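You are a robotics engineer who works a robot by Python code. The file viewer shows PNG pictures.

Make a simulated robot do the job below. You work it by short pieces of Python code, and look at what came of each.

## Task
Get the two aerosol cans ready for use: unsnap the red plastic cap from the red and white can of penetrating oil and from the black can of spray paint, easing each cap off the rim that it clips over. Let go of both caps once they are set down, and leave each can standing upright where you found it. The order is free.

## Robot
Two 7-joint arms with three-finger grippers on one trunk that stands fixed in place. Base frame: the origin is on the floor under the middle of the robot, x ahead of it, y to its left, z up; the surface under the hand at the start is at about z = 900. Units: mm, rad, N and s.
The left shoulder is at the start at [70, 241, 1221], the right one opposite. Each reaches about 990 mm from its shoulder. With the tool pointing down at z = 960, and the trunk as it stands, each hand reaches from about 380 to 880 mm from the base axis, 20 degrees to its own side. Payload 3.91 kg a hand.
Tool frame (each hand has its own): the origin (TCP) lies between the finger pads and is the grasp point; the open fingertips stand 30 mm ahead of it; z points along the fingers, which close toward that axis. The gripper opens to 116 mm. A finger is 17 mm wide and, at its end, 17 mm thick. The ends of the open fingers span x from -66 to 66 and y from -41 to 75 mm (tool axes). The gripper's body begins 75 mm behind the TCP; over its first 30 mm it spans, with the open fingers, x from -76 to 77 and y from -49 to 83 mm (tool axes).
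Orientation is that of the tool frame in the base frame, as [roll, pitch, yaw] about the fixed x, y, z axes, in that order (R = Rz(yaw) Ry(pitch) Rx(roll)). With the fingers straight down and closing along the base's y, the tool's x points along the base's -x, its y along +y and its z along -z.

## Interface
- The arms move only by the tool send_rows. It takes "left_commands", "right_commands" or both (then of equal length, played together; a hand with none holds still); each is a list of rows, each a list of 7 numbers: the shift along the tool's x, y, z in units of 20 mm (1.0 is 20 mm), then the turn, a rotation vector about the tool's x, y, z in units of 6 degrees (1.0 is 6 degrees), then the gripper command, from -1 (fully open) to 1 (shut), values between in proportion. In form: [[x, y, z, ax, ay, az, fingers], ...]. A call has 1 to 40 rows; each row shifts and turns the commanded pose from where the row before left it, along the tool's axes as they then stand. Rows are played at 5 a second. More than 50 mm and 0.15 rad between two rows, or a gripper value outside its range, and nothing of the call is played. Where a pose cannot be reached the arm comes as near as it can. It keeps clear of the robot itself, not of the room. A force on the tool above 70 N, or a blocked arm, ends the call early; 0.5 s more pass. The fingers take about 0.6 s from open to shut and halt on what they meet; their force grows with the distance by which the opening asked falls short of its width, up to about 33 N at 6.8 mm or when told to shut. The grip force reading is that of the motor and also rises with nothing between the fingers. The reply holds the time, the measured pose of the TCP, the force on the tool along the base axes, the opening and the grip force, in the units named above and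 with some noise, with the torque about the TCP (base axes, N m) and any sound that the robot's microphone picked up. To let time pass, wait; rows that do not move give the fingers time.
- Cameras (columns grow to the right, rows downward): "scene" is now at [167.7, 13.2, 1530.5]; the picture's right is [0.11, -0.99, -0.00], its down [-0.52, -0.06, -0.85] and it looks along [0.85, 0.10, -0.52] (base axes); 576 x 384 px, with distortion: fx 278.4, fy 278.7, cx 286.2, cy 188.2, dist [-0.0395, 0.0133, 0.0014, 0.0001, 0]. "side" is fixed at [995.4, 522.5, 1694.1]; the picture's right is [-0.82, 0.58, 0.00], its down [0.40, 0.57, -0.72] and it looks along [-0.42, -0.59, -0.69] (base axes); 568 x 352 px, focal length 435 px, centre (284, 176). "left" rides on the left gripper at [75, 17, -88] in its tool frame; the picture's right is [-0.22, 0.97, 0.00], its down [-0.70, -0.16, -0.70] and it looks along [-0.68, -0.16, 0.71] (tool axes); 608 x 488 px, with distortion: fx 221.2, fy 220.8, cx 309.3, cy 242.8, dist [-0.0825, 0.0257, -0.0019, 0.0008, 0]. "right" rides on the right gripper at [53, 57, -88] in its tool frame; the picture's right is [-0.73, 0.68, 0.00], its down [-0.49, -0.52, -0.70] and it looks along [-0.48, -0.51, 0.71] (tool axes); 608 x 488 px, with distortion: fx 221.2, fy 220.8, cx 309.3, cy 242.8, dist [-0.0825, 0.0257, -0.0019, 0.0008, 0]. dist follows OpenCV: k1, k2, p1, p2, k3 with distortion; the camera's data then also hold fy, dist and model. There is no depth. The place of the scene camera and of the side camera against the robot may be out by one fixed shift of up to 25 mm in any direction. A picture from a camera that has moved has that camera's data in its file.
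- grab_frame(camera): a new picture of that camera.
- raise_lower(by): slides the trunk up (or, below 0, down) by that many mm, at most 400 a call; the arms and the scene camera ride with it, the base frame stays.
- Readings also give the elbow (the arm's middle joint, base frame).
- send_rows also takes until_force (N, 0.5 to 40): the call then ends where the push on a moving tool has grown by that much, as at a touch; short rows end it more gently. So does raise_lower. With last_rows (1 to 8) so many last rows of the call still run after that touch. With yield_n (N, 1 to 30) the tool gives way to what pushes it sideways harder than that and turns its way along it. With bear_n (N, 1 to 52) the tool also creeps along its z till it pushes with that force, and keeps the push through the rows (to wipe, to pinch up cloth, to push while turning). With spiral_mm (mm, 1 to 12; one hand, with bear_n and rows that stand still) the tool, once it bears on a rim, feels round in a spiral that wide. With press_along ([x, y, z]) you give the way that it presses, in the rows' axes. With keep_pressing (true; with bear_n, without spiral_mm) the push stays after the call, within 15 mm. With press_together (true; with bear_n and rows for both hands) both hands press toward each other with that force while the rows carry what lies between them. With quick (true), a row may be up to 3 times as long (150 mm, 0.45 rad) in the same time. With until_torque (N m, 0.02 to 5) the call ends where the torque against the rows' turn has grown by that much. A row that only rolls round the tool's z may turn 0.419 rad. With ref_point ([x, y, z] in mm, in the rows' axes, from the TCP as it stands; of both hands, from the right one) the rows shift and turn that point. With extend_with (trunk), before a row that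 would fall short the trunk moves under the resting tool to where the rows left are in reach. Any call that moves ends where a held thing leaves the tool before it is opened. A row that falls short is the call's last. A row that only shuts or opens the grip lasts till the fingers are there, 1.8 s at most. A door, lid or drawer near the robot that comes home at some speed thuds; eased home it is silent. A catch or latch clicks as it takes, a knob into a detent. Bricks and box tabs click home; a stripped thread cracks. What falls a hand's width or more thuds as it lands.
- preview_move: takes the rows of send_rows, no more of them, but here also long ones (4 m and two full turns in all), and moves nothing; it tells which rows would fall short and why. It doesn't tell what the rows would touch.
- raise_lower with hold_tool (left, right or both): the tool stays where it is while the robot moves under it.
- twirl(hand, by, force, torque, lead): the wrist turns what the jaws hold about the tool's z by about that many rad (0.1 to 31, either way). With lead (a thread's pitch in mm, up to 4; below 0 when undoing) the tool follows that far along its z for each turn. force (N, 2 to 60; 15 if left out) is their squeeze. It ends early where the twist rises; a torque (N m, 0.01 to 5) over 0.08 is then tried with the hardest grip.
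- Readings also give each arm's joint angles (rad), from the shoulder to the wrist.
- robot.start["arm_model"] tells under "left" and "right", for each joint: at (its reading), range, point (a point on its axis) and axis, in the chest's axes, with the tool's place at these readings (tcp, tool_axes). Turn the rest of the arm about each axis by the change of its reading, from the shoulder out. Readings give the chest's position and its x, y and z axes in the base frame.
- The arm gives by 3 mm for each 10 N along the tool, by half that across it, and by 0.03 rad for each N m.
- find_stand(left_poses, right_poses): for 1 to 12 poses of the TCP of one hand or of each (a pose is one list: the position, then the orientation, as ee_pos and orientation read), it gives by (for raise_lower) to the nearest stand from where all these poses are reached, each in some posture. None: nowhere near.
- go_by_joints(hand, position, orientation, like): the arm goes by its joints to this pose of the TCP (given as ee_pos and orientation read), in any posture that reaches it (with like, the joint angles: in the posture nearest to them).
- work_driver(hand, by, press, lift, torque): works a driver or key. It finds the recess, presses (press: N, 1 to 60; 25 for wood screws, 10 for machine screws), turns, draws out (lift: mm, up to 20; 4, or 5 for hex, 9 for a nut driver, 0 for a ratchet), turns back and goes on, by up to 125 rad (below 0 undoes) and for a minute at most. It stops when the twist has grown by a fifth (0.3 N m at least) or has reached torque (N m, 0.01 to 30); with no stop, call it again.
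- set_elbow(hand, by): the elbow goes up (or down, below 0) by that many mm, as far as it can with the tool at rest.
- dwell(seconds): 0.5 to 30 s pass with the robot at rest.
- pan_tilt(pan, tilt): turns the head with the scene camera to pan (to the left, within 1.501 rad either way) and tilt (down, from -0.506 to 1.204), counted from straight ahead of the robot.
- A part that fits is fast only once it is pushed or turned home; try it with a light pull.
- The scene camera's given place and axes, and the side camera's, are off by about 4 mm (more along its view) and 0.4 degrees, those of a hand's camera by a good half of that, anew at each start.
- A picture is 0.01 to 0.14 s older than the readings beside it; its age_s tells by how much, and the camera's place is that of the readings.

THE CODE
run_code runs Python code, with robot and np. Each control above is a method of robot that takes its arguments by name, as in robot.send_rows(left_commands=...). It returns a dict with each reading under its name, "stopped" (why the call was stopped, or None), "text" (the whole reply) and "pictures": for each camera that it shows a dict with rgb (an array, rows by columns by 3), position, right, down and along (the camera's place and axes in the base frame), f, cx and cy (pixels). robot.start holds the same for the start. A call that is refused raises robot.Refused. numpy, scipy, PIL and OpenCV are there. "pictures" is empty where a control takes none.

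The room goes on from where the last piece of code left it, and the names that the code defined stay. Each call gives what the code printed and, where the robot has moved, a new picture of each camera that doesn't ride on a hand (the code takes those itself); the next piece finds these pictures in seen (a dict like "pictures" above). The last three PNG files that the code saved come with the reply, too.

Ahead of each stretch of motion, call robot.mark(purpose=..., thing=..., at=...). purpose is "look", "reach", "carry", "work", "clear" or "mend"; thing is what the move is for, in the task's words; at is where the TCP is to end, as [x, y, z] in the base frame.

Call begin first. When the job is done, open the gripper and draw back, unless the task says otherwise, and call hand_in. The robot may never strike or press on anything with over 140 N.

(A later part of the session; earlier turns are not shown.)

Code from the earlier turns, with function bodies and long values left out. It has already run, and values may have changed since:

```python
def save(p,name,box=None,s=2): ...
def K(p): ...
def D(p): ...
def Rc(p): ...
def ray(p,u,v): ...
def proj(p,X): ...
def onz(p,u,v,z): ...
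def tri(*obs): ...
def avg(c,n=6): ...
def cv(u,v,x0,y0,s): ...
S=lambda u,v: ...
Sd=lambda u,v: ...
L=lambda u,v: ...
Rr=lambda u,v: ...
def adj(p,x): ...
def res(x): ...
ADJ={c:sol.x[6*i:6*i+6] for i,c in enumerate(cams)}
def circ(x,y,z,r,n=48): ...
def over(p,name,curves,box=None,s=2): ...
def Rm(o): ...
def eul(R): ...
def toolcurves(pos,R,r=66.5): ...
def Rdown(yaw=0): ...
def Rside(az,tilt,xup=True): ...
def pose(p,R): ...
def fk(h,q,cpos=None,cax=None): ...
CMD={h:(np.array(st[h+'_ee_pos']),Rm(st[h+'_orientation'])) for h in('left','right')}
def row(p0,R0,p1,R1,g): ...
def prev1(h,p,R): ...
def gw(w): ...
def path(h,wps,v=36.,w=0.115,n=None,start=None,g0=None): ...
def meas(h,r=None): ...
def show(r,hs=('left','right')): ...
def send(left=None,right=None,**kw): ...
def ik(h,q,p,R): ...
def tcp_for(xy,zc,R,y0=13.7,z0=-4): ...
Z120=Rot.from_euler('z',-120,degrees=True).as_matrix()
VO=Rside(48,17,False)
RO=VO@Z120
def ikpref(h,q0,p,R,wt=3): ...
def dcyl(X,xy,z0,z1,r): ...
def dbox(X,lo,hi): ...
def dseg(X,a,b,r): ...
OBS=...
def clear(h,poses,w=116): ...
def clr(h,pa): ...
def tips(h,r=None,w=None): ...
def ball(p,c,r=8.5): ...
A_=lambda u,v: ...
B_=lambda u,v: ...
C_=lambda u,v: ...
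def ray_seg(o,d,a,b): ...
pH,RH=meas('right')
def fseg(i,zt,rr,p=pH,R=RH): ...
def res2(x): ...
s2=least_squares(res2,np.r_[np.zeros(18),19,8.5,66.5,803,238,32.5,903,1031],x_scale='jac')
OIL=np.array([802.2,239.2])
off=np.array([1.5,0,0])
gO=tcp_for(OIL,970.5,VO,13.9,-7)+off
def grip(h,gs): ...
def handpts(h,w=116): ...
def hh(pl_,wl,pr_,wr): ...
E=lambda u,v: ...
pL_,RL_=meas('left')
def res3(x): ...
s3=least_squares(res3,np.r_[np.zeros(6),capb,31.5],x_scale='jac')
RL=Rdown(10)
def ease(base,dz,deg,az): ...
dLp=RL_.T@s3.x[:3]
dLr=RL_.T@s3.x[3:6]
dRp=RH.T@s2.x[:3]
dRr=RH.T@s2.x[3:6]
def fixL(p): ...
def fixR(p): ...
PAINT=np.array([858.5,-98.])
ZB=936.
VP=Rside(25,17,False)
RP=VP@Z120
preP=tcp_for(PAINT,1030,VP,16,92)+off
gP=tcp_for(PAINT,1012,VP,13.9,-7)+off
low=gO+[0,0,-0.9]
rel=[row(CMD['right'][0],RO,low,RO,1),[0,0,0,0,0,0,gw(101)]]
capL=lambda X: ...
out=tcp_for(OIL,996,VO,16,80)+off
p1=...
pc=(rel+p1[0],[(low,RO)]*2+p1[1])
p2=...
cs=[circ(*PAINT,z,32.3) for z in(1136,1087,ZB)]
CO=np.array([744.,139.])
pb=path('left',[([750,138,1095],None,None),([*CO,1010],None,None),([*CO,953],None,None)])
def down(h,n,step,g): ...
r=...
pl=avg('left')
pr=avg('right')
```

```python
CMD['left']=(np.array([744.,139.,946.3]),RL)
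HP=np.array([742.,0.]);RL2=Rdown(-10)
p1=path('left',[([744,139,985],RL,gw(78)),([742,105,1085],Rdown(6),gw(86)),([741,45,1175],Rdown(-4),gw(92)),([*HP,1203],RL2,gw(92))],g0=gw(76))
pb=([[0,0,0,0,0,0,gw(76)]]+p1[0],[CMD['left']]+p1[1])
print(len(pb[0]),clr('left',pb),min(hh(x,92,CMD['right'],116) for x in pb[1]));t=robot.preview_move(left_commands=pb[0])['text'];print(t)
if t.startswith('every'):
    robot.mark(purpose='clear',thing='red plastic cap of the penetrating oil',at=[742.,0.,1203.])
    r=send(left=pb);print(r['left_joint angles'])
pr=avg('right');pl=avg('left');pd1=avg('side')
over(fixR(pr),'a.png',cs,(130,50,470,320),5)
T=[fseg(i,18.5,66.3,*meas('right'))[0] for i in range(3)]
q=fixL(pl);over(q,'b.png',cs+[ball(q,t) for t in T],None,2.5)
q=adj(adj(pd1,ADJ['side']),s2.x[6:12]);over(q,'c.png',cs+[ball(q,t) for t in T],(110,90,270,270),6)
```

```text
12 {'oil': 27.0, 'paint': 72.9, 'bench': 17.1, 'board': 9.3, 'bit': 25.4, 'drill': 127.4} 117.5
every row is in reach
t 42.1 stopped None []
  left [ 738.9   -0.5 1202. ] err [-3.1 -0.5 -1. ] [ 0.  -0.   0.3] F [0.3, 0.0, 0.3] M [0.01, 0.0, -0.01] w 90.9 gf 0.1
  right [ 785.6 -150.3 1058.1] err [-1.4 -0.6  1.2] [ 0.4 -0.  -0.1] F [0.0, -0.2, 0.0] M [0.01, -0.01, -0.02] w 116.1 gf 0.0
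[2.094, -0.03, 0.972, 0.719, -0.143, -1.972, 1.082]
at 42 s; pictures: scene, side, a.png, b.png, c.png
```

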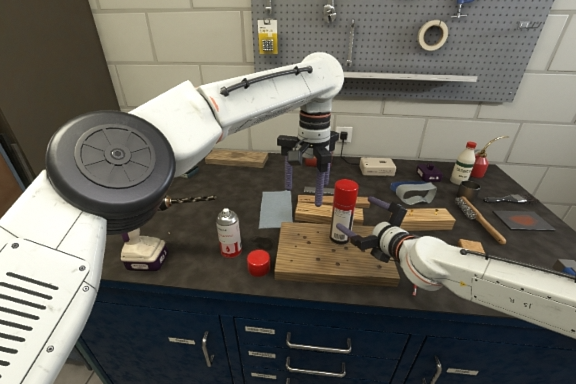

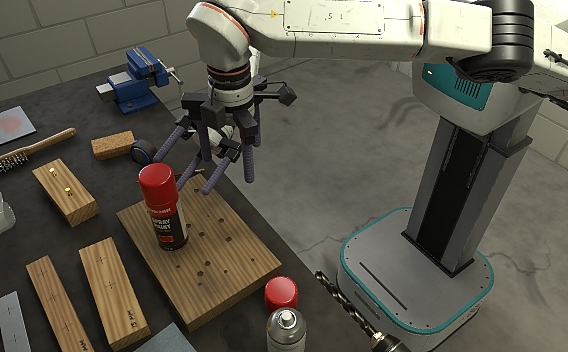

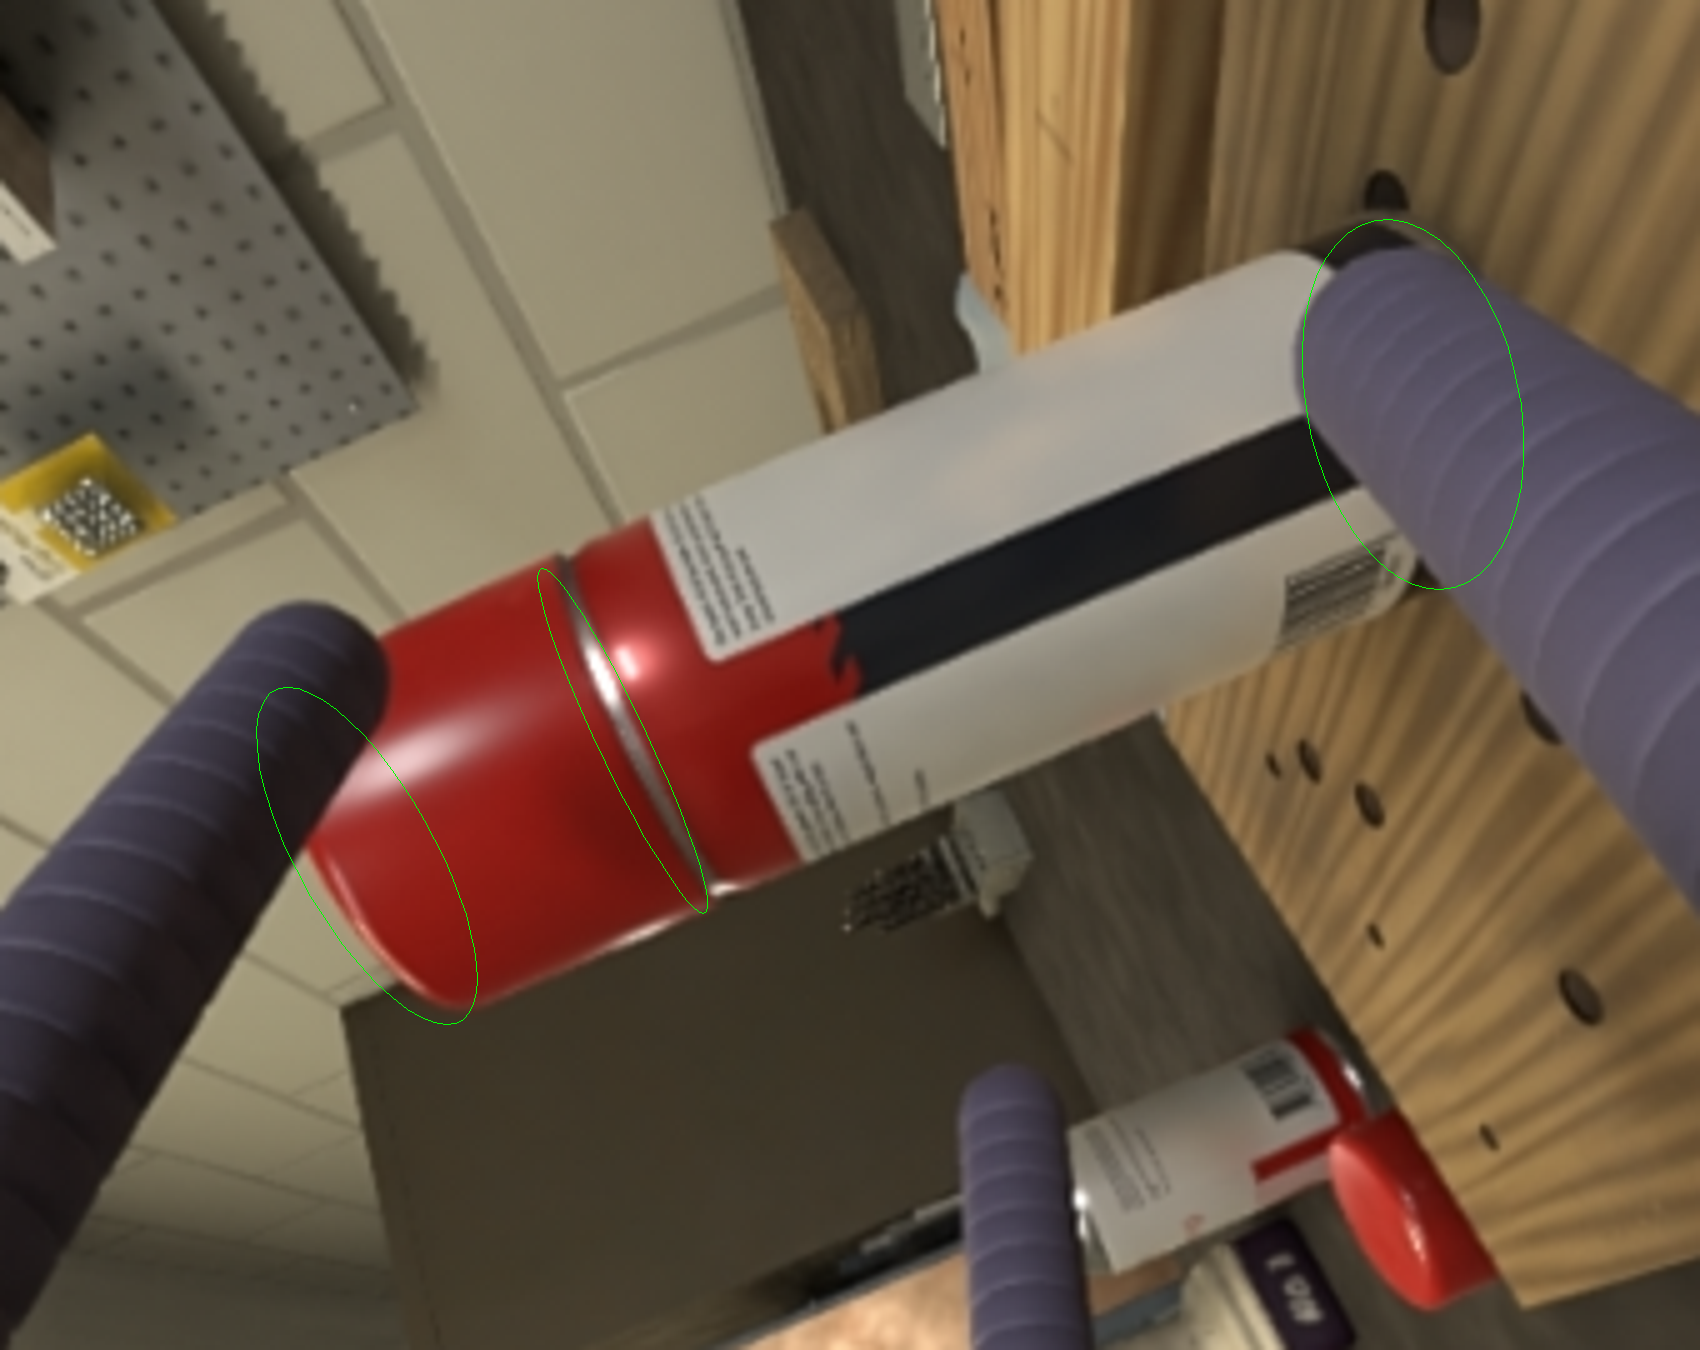

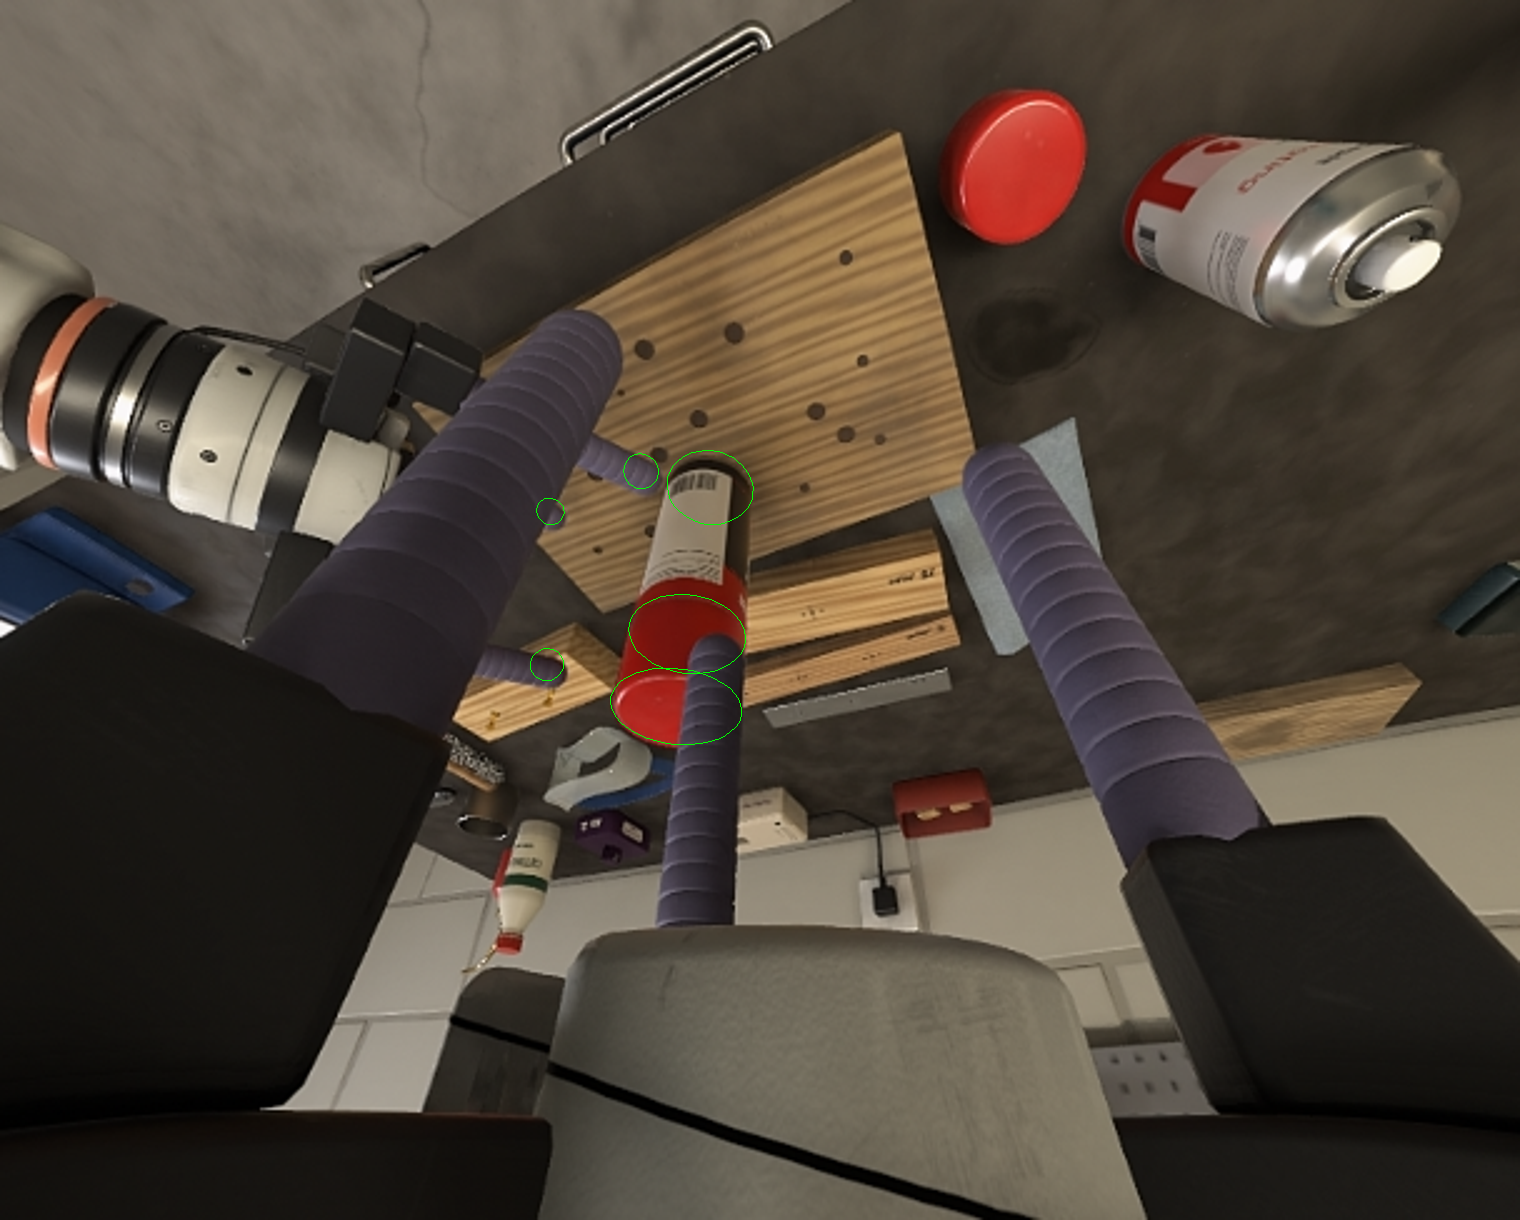

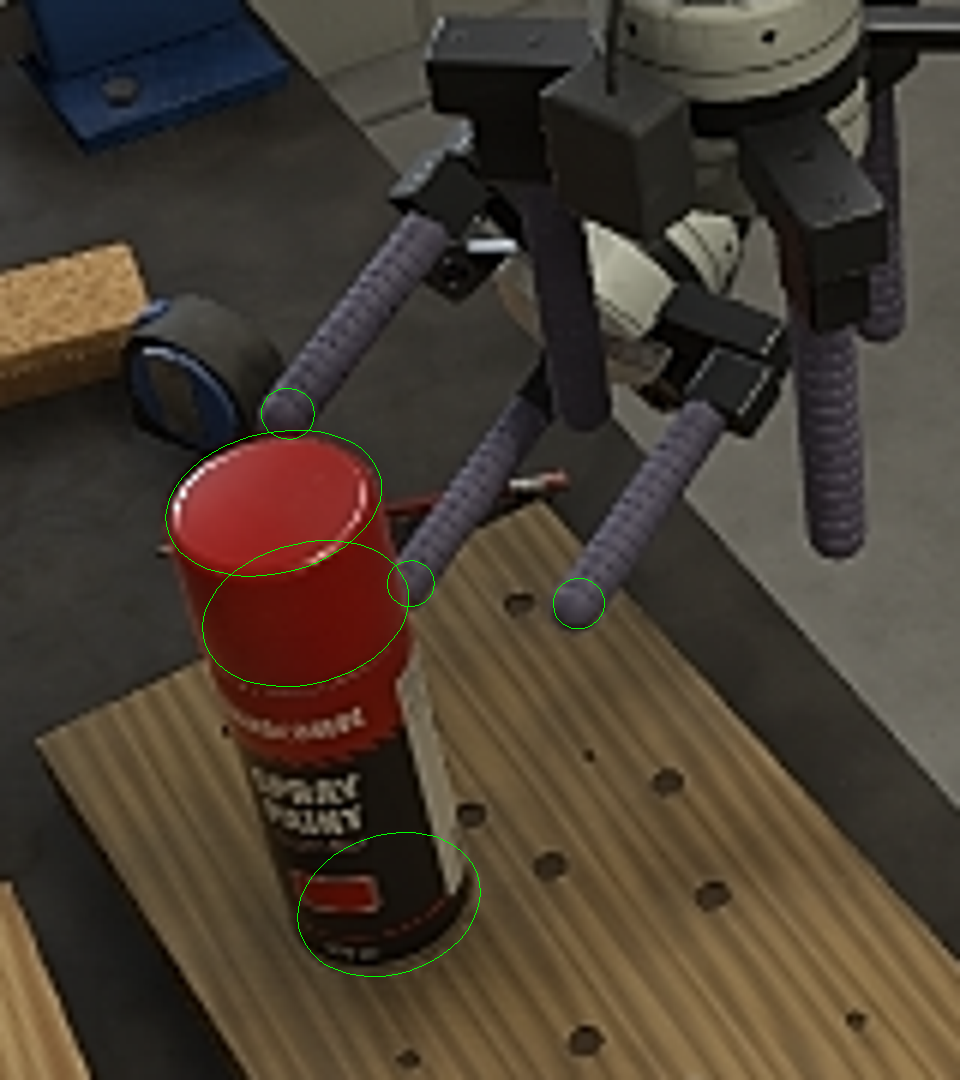

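```python
PAINT=np.array([859.3,-98.6]);offP=np.array([1.4,0.4,-0.5])
gP=tcp_for(PAINT,1013,VP,13.8,-7)+offP
pa=path('right',[(tcp_for(PAINT,1023,VP,16,42)+offP,None,-1),(tcp_for(PAINT,1016,VP,14.8,4)+offP,None,gw(106)),(gP,None,gw(101))],v=16)
print(len(pa[0]),clr('right',pa),min(hh(CMD['left'],92,x,116) for x in pa[1]),robot.preview_move(right_commands=pa[0])['text'])
robot.mark(purpose='reach',thing='black can of spray paint',at=[float(a) for a in gP])
r=send(right=pa)
if not r['stopped'] and np.linalg.norm(r['right_wrist_force'])<2.5:
    r=send(right=grip('right',[gw(93),1]))
pr=avg('right');pd1=avg('side')
cs=[circ(*PAINT,z,32.3) for z in(1135,1088.5,ZB)]
over(fixR(pr),'a.png',cs)
q=adj(adj(pd1,ADJ['side']),s2.x[6:12]);over(q,'c.png',cs,(110,90,270,270),6)
```

```text
9 {'oil': 251.1, 'paint': 2.3, 'bench': 46.5, 'board': 11.0, 'bit': 315.7, 'drill': 420.4} 117.8 every row is in reach
t 45.1 stopped None []
  left [ 739.8    0.6 1202.5] err [-2.2  0.6 -0.5] [ 0.1 -0.   0.3] F [-0.6, 0.1, 0.6] M [-0.02, 0.01, -0.01] w 90.9 gf 0.0
  right [ 869.8 -108.5 1012. ] err [-2.8 -0.6  1.5] [ 0.6 -0.3 -0.1] F [0.1, 0.3, 0.3] M [0.03, 0.02, -0.01] w 99.5 gf 0.0
t 46.2 stopped None []
  left [ 739.6    0.8 1202.6] err [-2.4  0.8 -0.4] [ 0.1 -0.   0.3] F [-0.9, -0.8, 0.4] M [-0.05, 0.0, -0.01] w 90.9 gf 0.1
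  right [ 868.5 -109.7 1011.3] err [-4.1 -1.8  0.8] [ 0.1 -0.3 -0.2] F [-0.2, -0.4, 0.7] M [-0.03, -0.02, -0.04] w 92.5 gf 31.7
at 46 s; pictures: scene, side, a.png, c.png
```

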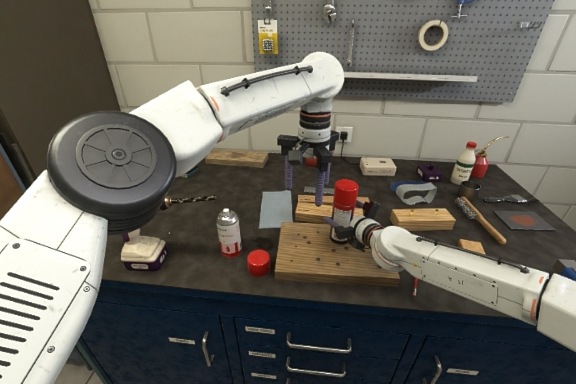

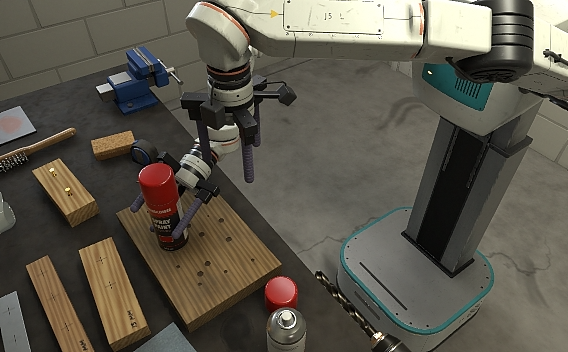

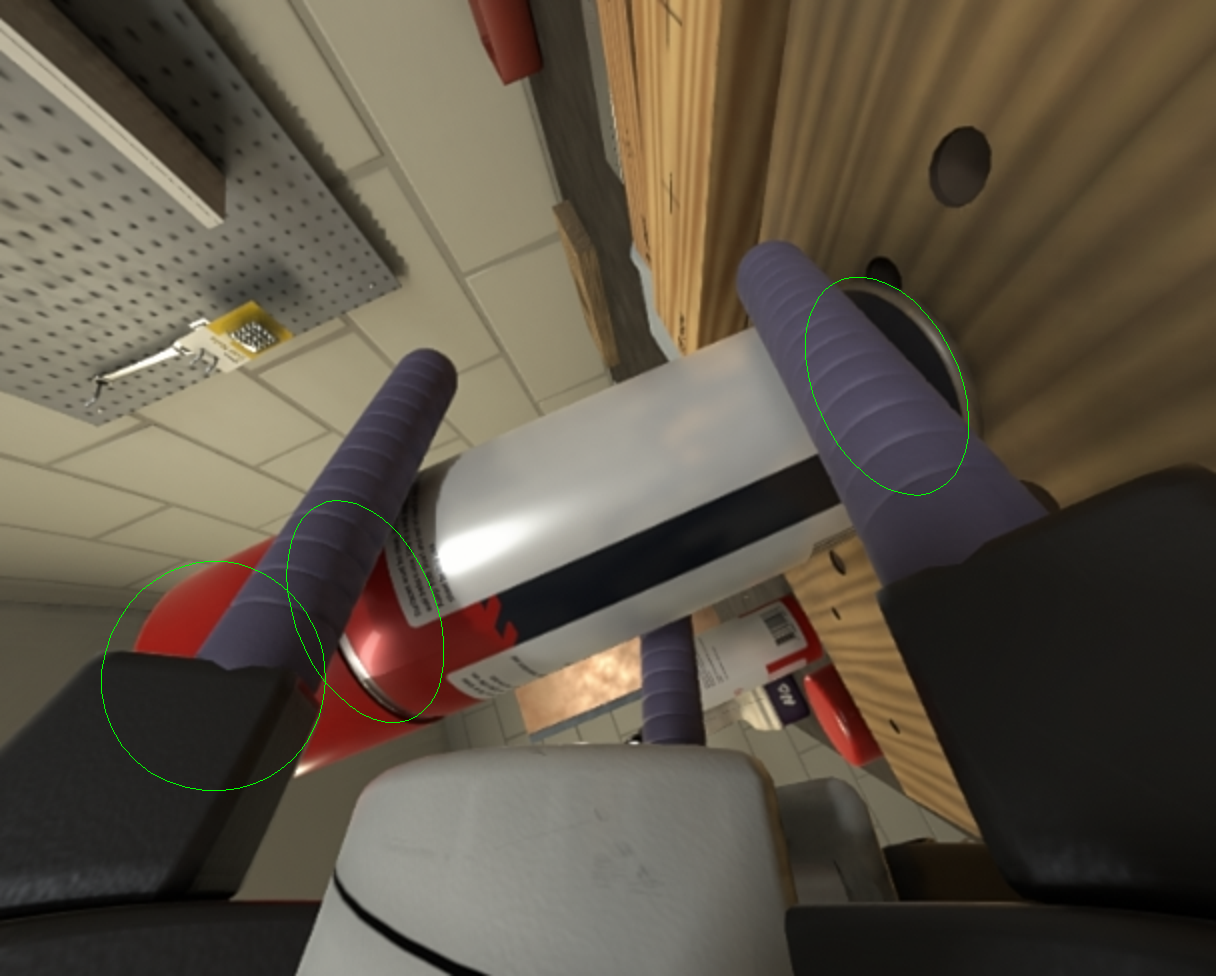

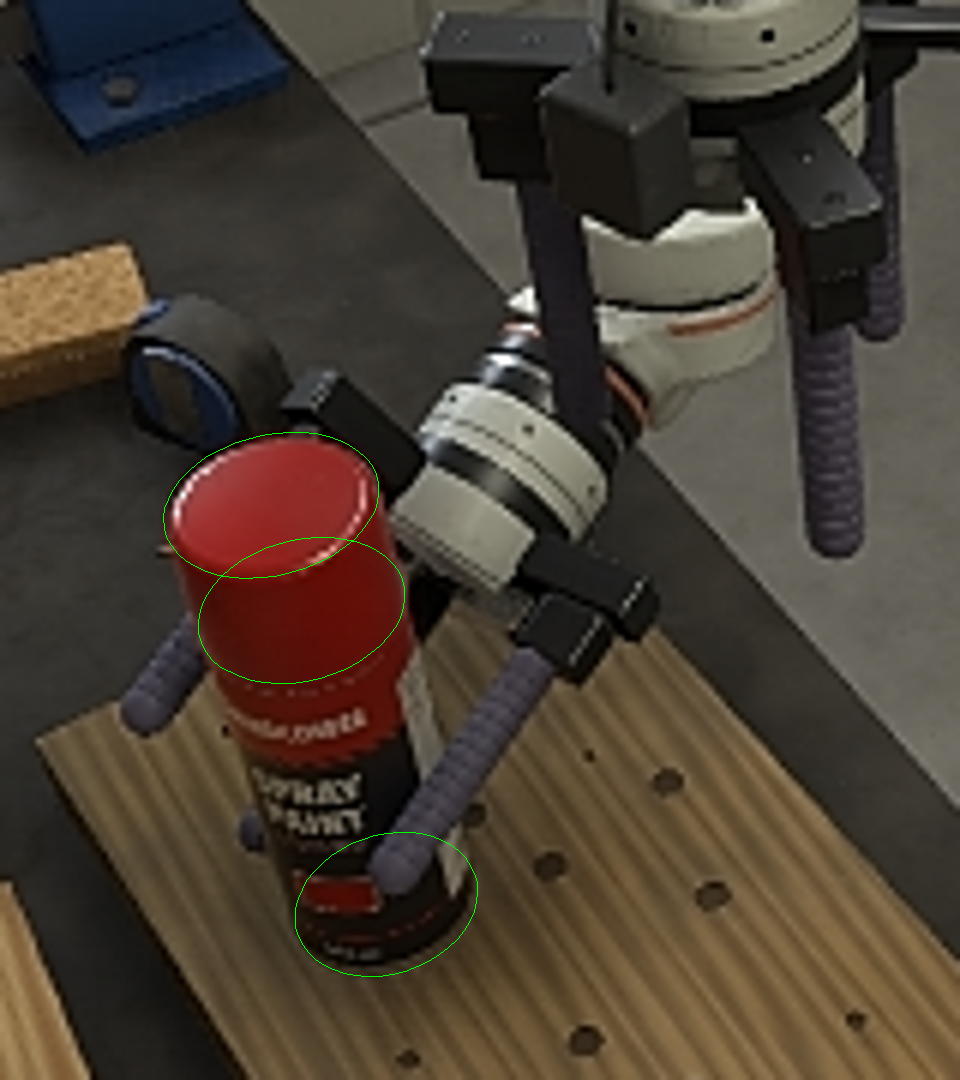

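```python
PAINT0=np.array([858.,-99.]);gP_meas=meas('right')
capP_rel=gP_meas[1].T@(np.r_[PAINT0,1087.5]-gP_meas[0])
dP=np.array([738.5-PAINT0[0],0-PAINT0[1],15])
pa=path('right',[(gP+[-6,5,12],None,None),(gP+dP,None,None)],v=24)
print(len(pa[0]),clear('right',pa[1],92.5),min(hh(CMD['left'],92,x,92.5) for x in pa[1]),robot.preview_move(right_commands=pa[0])['text'])
robot.mark(purpose='carry',thing='black can of spray paint',at=[float(a) for a in gP+dP])
r=send(right=pa)
pr=avg('right');pd1=avg('side');pl=avg('left')
p,R=meas('right');capb=p+R@capP_rel;print(capb)
cs=[circ(*capb[:2],capb[2]+z,32.3) for z in(44,0,-150)]
over(fixL(pl),'a.png',cs,(200,70,440,280),6)
over(fixR(pr),'b.png',cs,None,2)
```

```text
9 {'oil': 156.9, 'paint': -37.3, 'bench': 56.8, 'board': 21.3, 'bit': 212.3, 'drill': 308.0} 63.3 every row is in reach
t 48.3 stopped None []
  left [ 739.9    1.  1202.5] err [-2.1  1.  -0.5] [ 0.  -0.   0.3] F [-0.3, 0.2, 0.7] M [-0.01, -0.02, 0.0] w 90.9 gf 0.0
  right [ 749.1  -10.7 1029. ] err [-4.  -1.8  3.5] [ 0.1 -0.3 -0.3] F [0.3, -0.1, -4.9] M [-0.06, -0.01, -0.02] w 92.5 gf 31.2
[ 738.5     -0.064 1105.195]
at 48 s; pictures: scene, side, a.png, b.png
```

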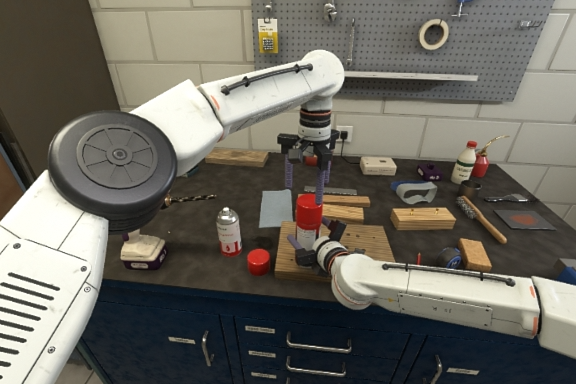

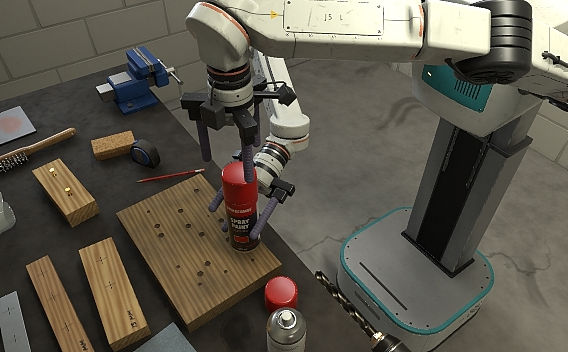

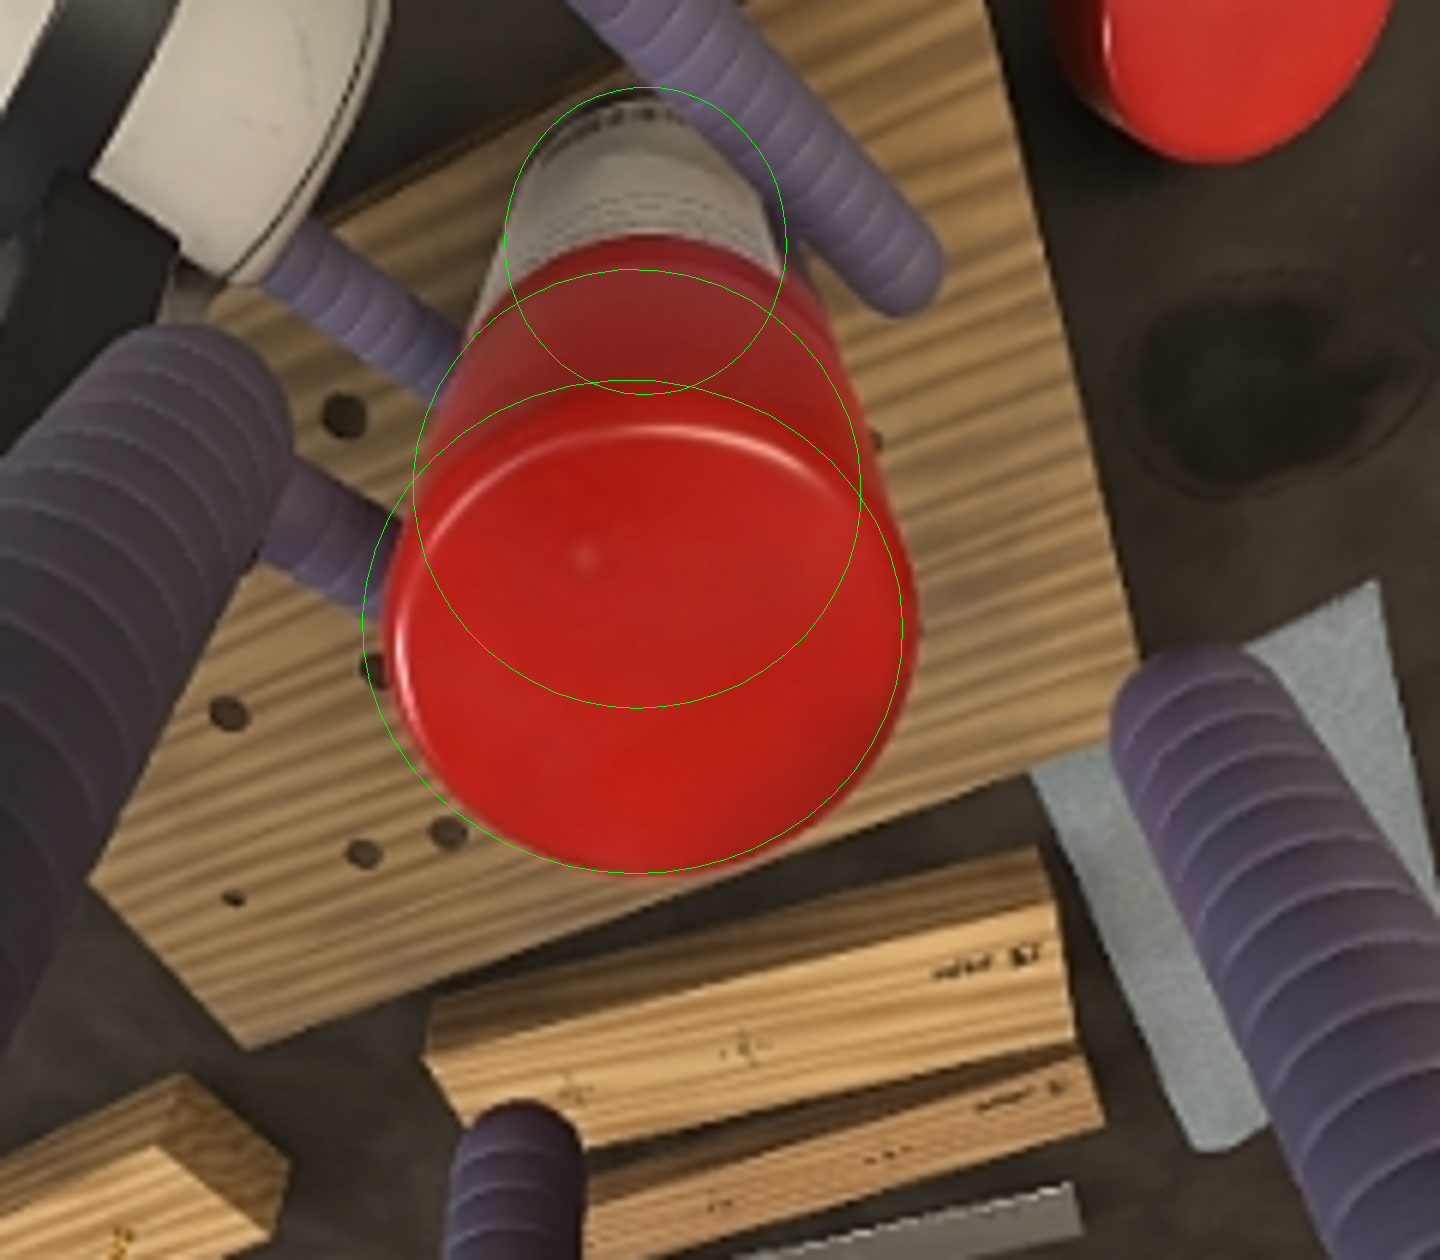

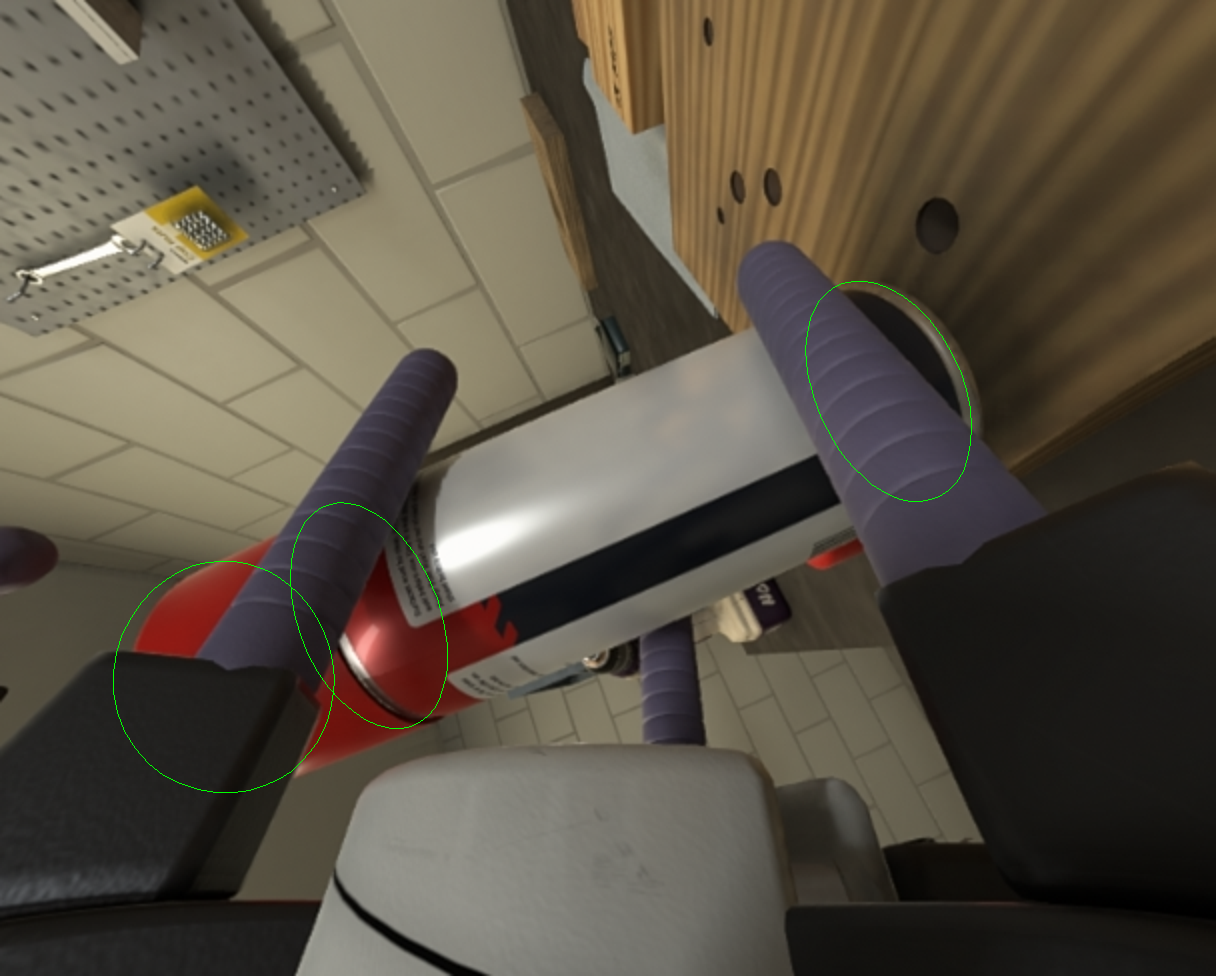

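```python
pb=path('left',[([741.3,1.6,1165],RL2,gw(82)),([741.3,1.6,1137.5],RL2,gw(78))],v=16)
print(len(pb[0]),min(hh(x,80,CMD['right'],92.5) for x in pb[1]),robot.preview_move(left_commands=pb[0])['text'])
robot.mark(purpose='reach',thing='red plastic cap of the spray paint',at=[741.3,1.6,1137.5])
r=send(left=pb)
if not r['stopped'] and np.linalg.norm(r['left_wrist_force'])<3 and np.linalg.norm(meas('left')[0]-CMD['left'][0])<5:
    r=send(left=grip('left',[gw(66),1]))
pr=avg('right');pl=avg('left')
save(pl,'a.png');save(pr,'b.png')
baseL=CMD['left']
p1=path('left',[(*ease(baseL,16,-2.5,25),None)],n=8)
print(robot.preview_move(left_commands=p1[0])['text'])
```

```text
7 27.1 every row is in reach
t 50.4 stopped None []
  left [ 740.3    0.8 1138. ] err [-1.  -0.8  0.5] [ 0.  -0.1 -0.1] F [-0.6, -0.1, 0.2] M [0.01, -0.04, 0.0] w 77.8 gf 0.1
  right [ 749.4  -11.  1028.7] err [-3.7 -2.1  3.2] [ 0.1 -0.2 -0.3] F [-0.4, -0.4, -3.5] M [-0.03, -0.03, -0.03] w 92.5 gf 31.4
t 51.7 stopped None []
  left [ 741.5    0.7 1137.8] err [ 0.2 -0.9  0.3] [ 0.2  0.  -0.1] F [0.4, 0.0, 1.0] M [-0.02, -0.09, 0.02] w 64.0 gf 32.8
  right [ 749.2  -11.2 1028.6] err [-3.9 -2.3  3.1] [ 0.2 -0.4 -0.3] F [-1.4, -0.1, -4.6] M [-0.04, -0.12, 0.02] w 92.5 gf 30.9
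every row is in reach
at 52 s; pictures: scene, side, a.png, b.png
```

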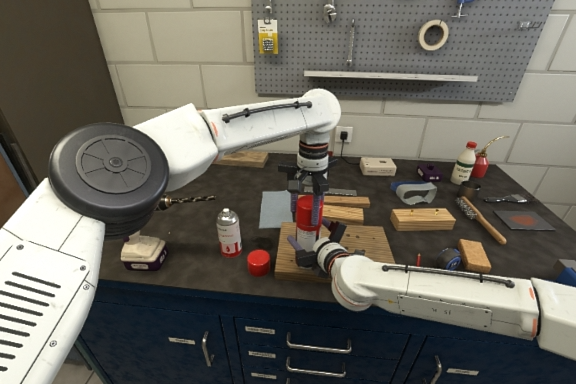

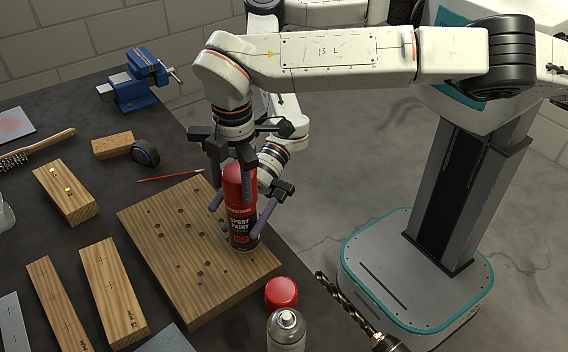

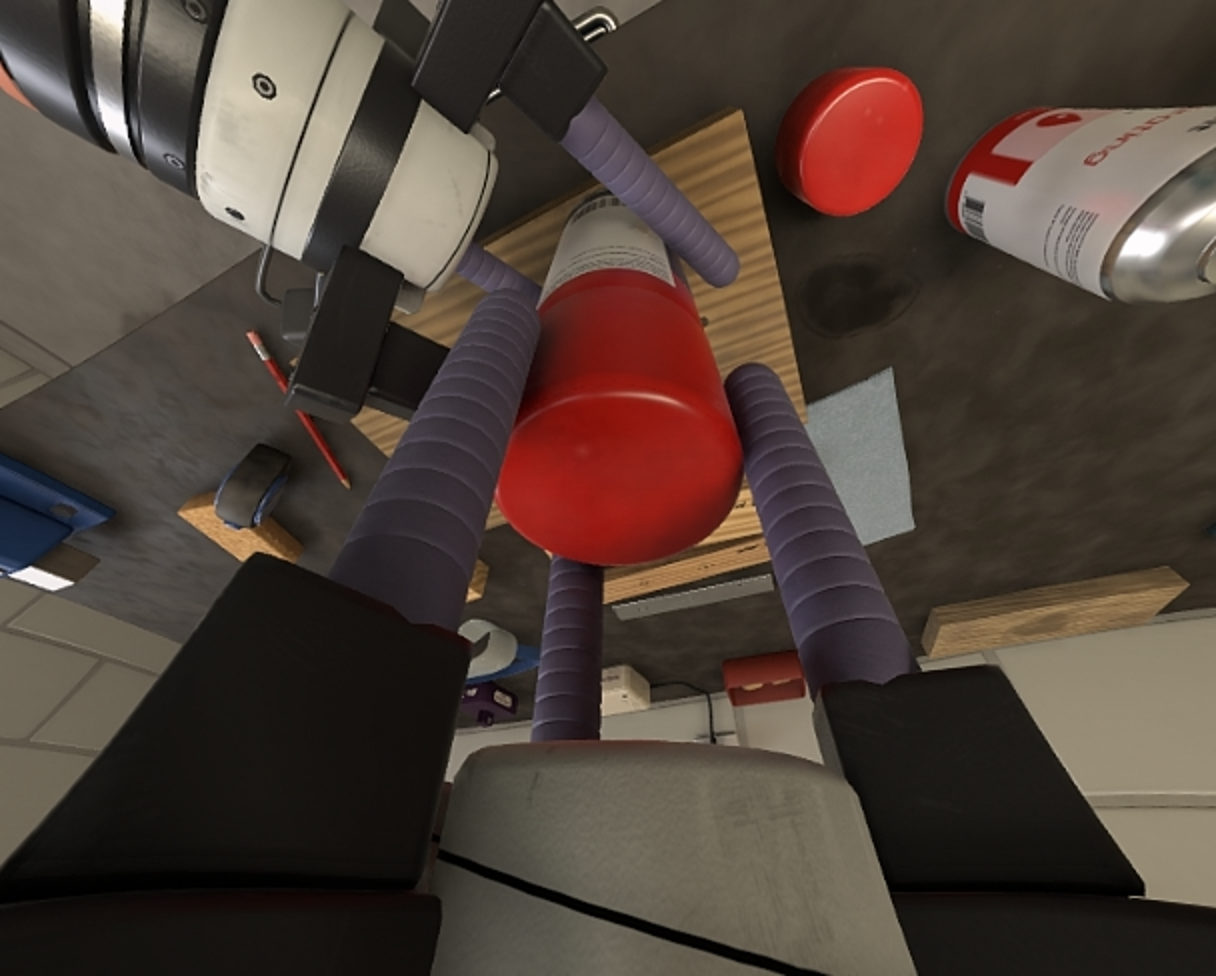

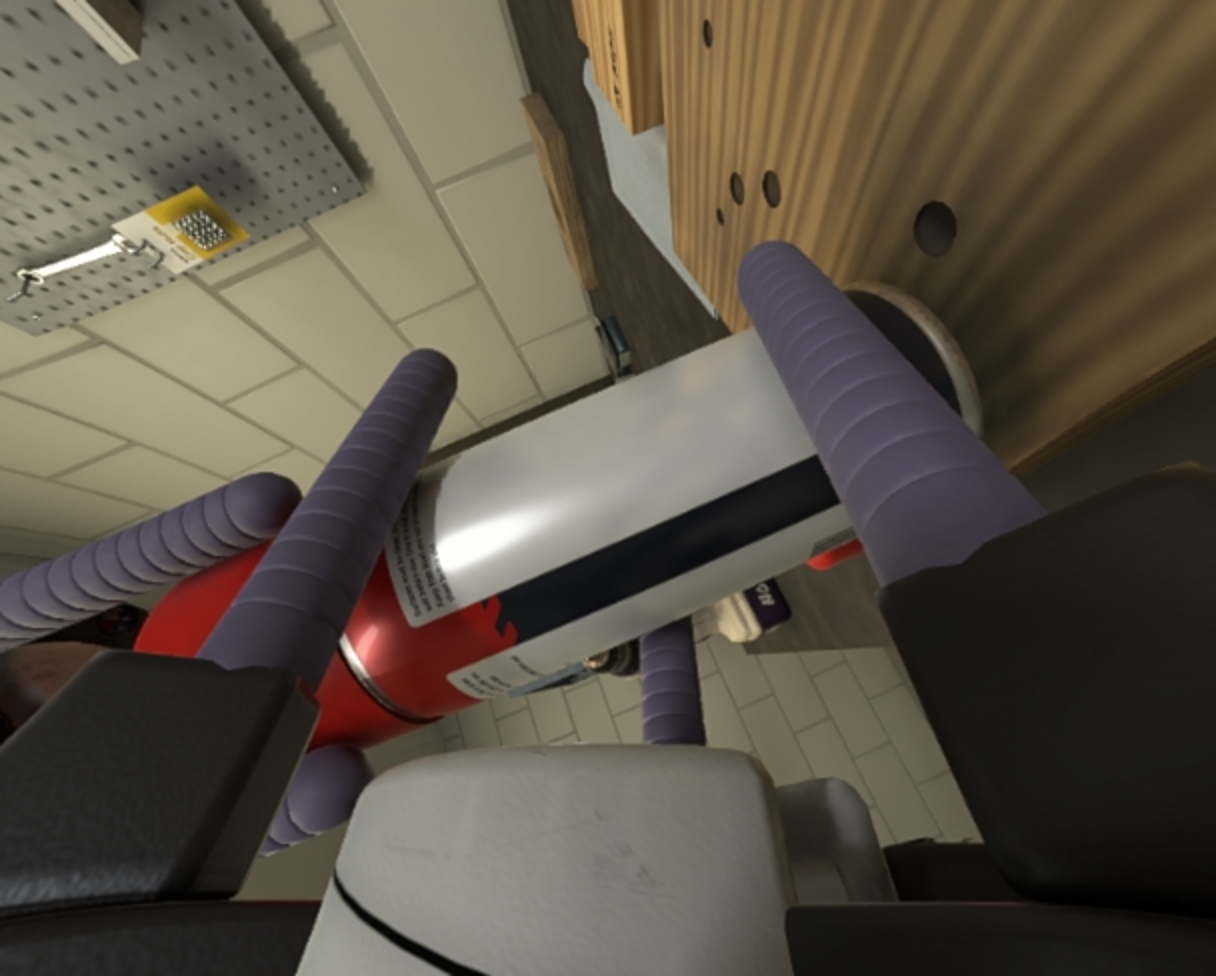

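```python
robot.mark(purpose='work',thing='red plastic cap of the spray paint',at=[741.3,1.6,1198.])
r=send(left=p1)
if not r['stopped'] and r['left_grip_force']>20 and np.linalg.norm(r['left_wrist_force'])<3 and 'pop' in r['text']:
    r=send(left=path('left',[([741.3,1.6,1198],RL2,None)],n=6))
pr=avg('right');pl=avg('left');ps1=avg('scene')
save(pl,'a.png');save(pr,'b.png');save(ps1,'c.png',(260,120,380,280),6)
```

```text
t 53.6 stopped None ['heard: pop']
  left [ 739.6    2.2 1153. ] err [-1.1 -0.7 -0.5] [ 0.   0.2 -0. ] F [0.1, -0.9, -0.9] M [-0.02, 0.0, 0.0] w 64.0 gf 32.5
  right [ 749.5  -11.2 1029.2] err [-3.6 -2.3  3.7] [ 0.5 -0.  -0.1] F [0.6, -0.1, -4.5] M [-0.04, -0.06, 0.01] w 92.5 gf 30.6
t 55.3 stopped None []
  left [ 739.9    0.3 1197.5] err [-1.4 -1.3 -0.5] [-0.2  0.1  0.1] F [0.4, 0.7, -0.2] M [0.03, 0.01, 0.02] w 64.0 gf 32.8
  right [ 749.5  -11.1 1029.2] err [-3.6 -2.2  3.7] [ 0.5 -0.  -0.1] F [-0.4, 0.0, -3.1] M [-0.01, -0.07, -0.02] w 92.5 gf 30.8
at 55 s; pictures: scene, side, a.png, b.png, c.png
```

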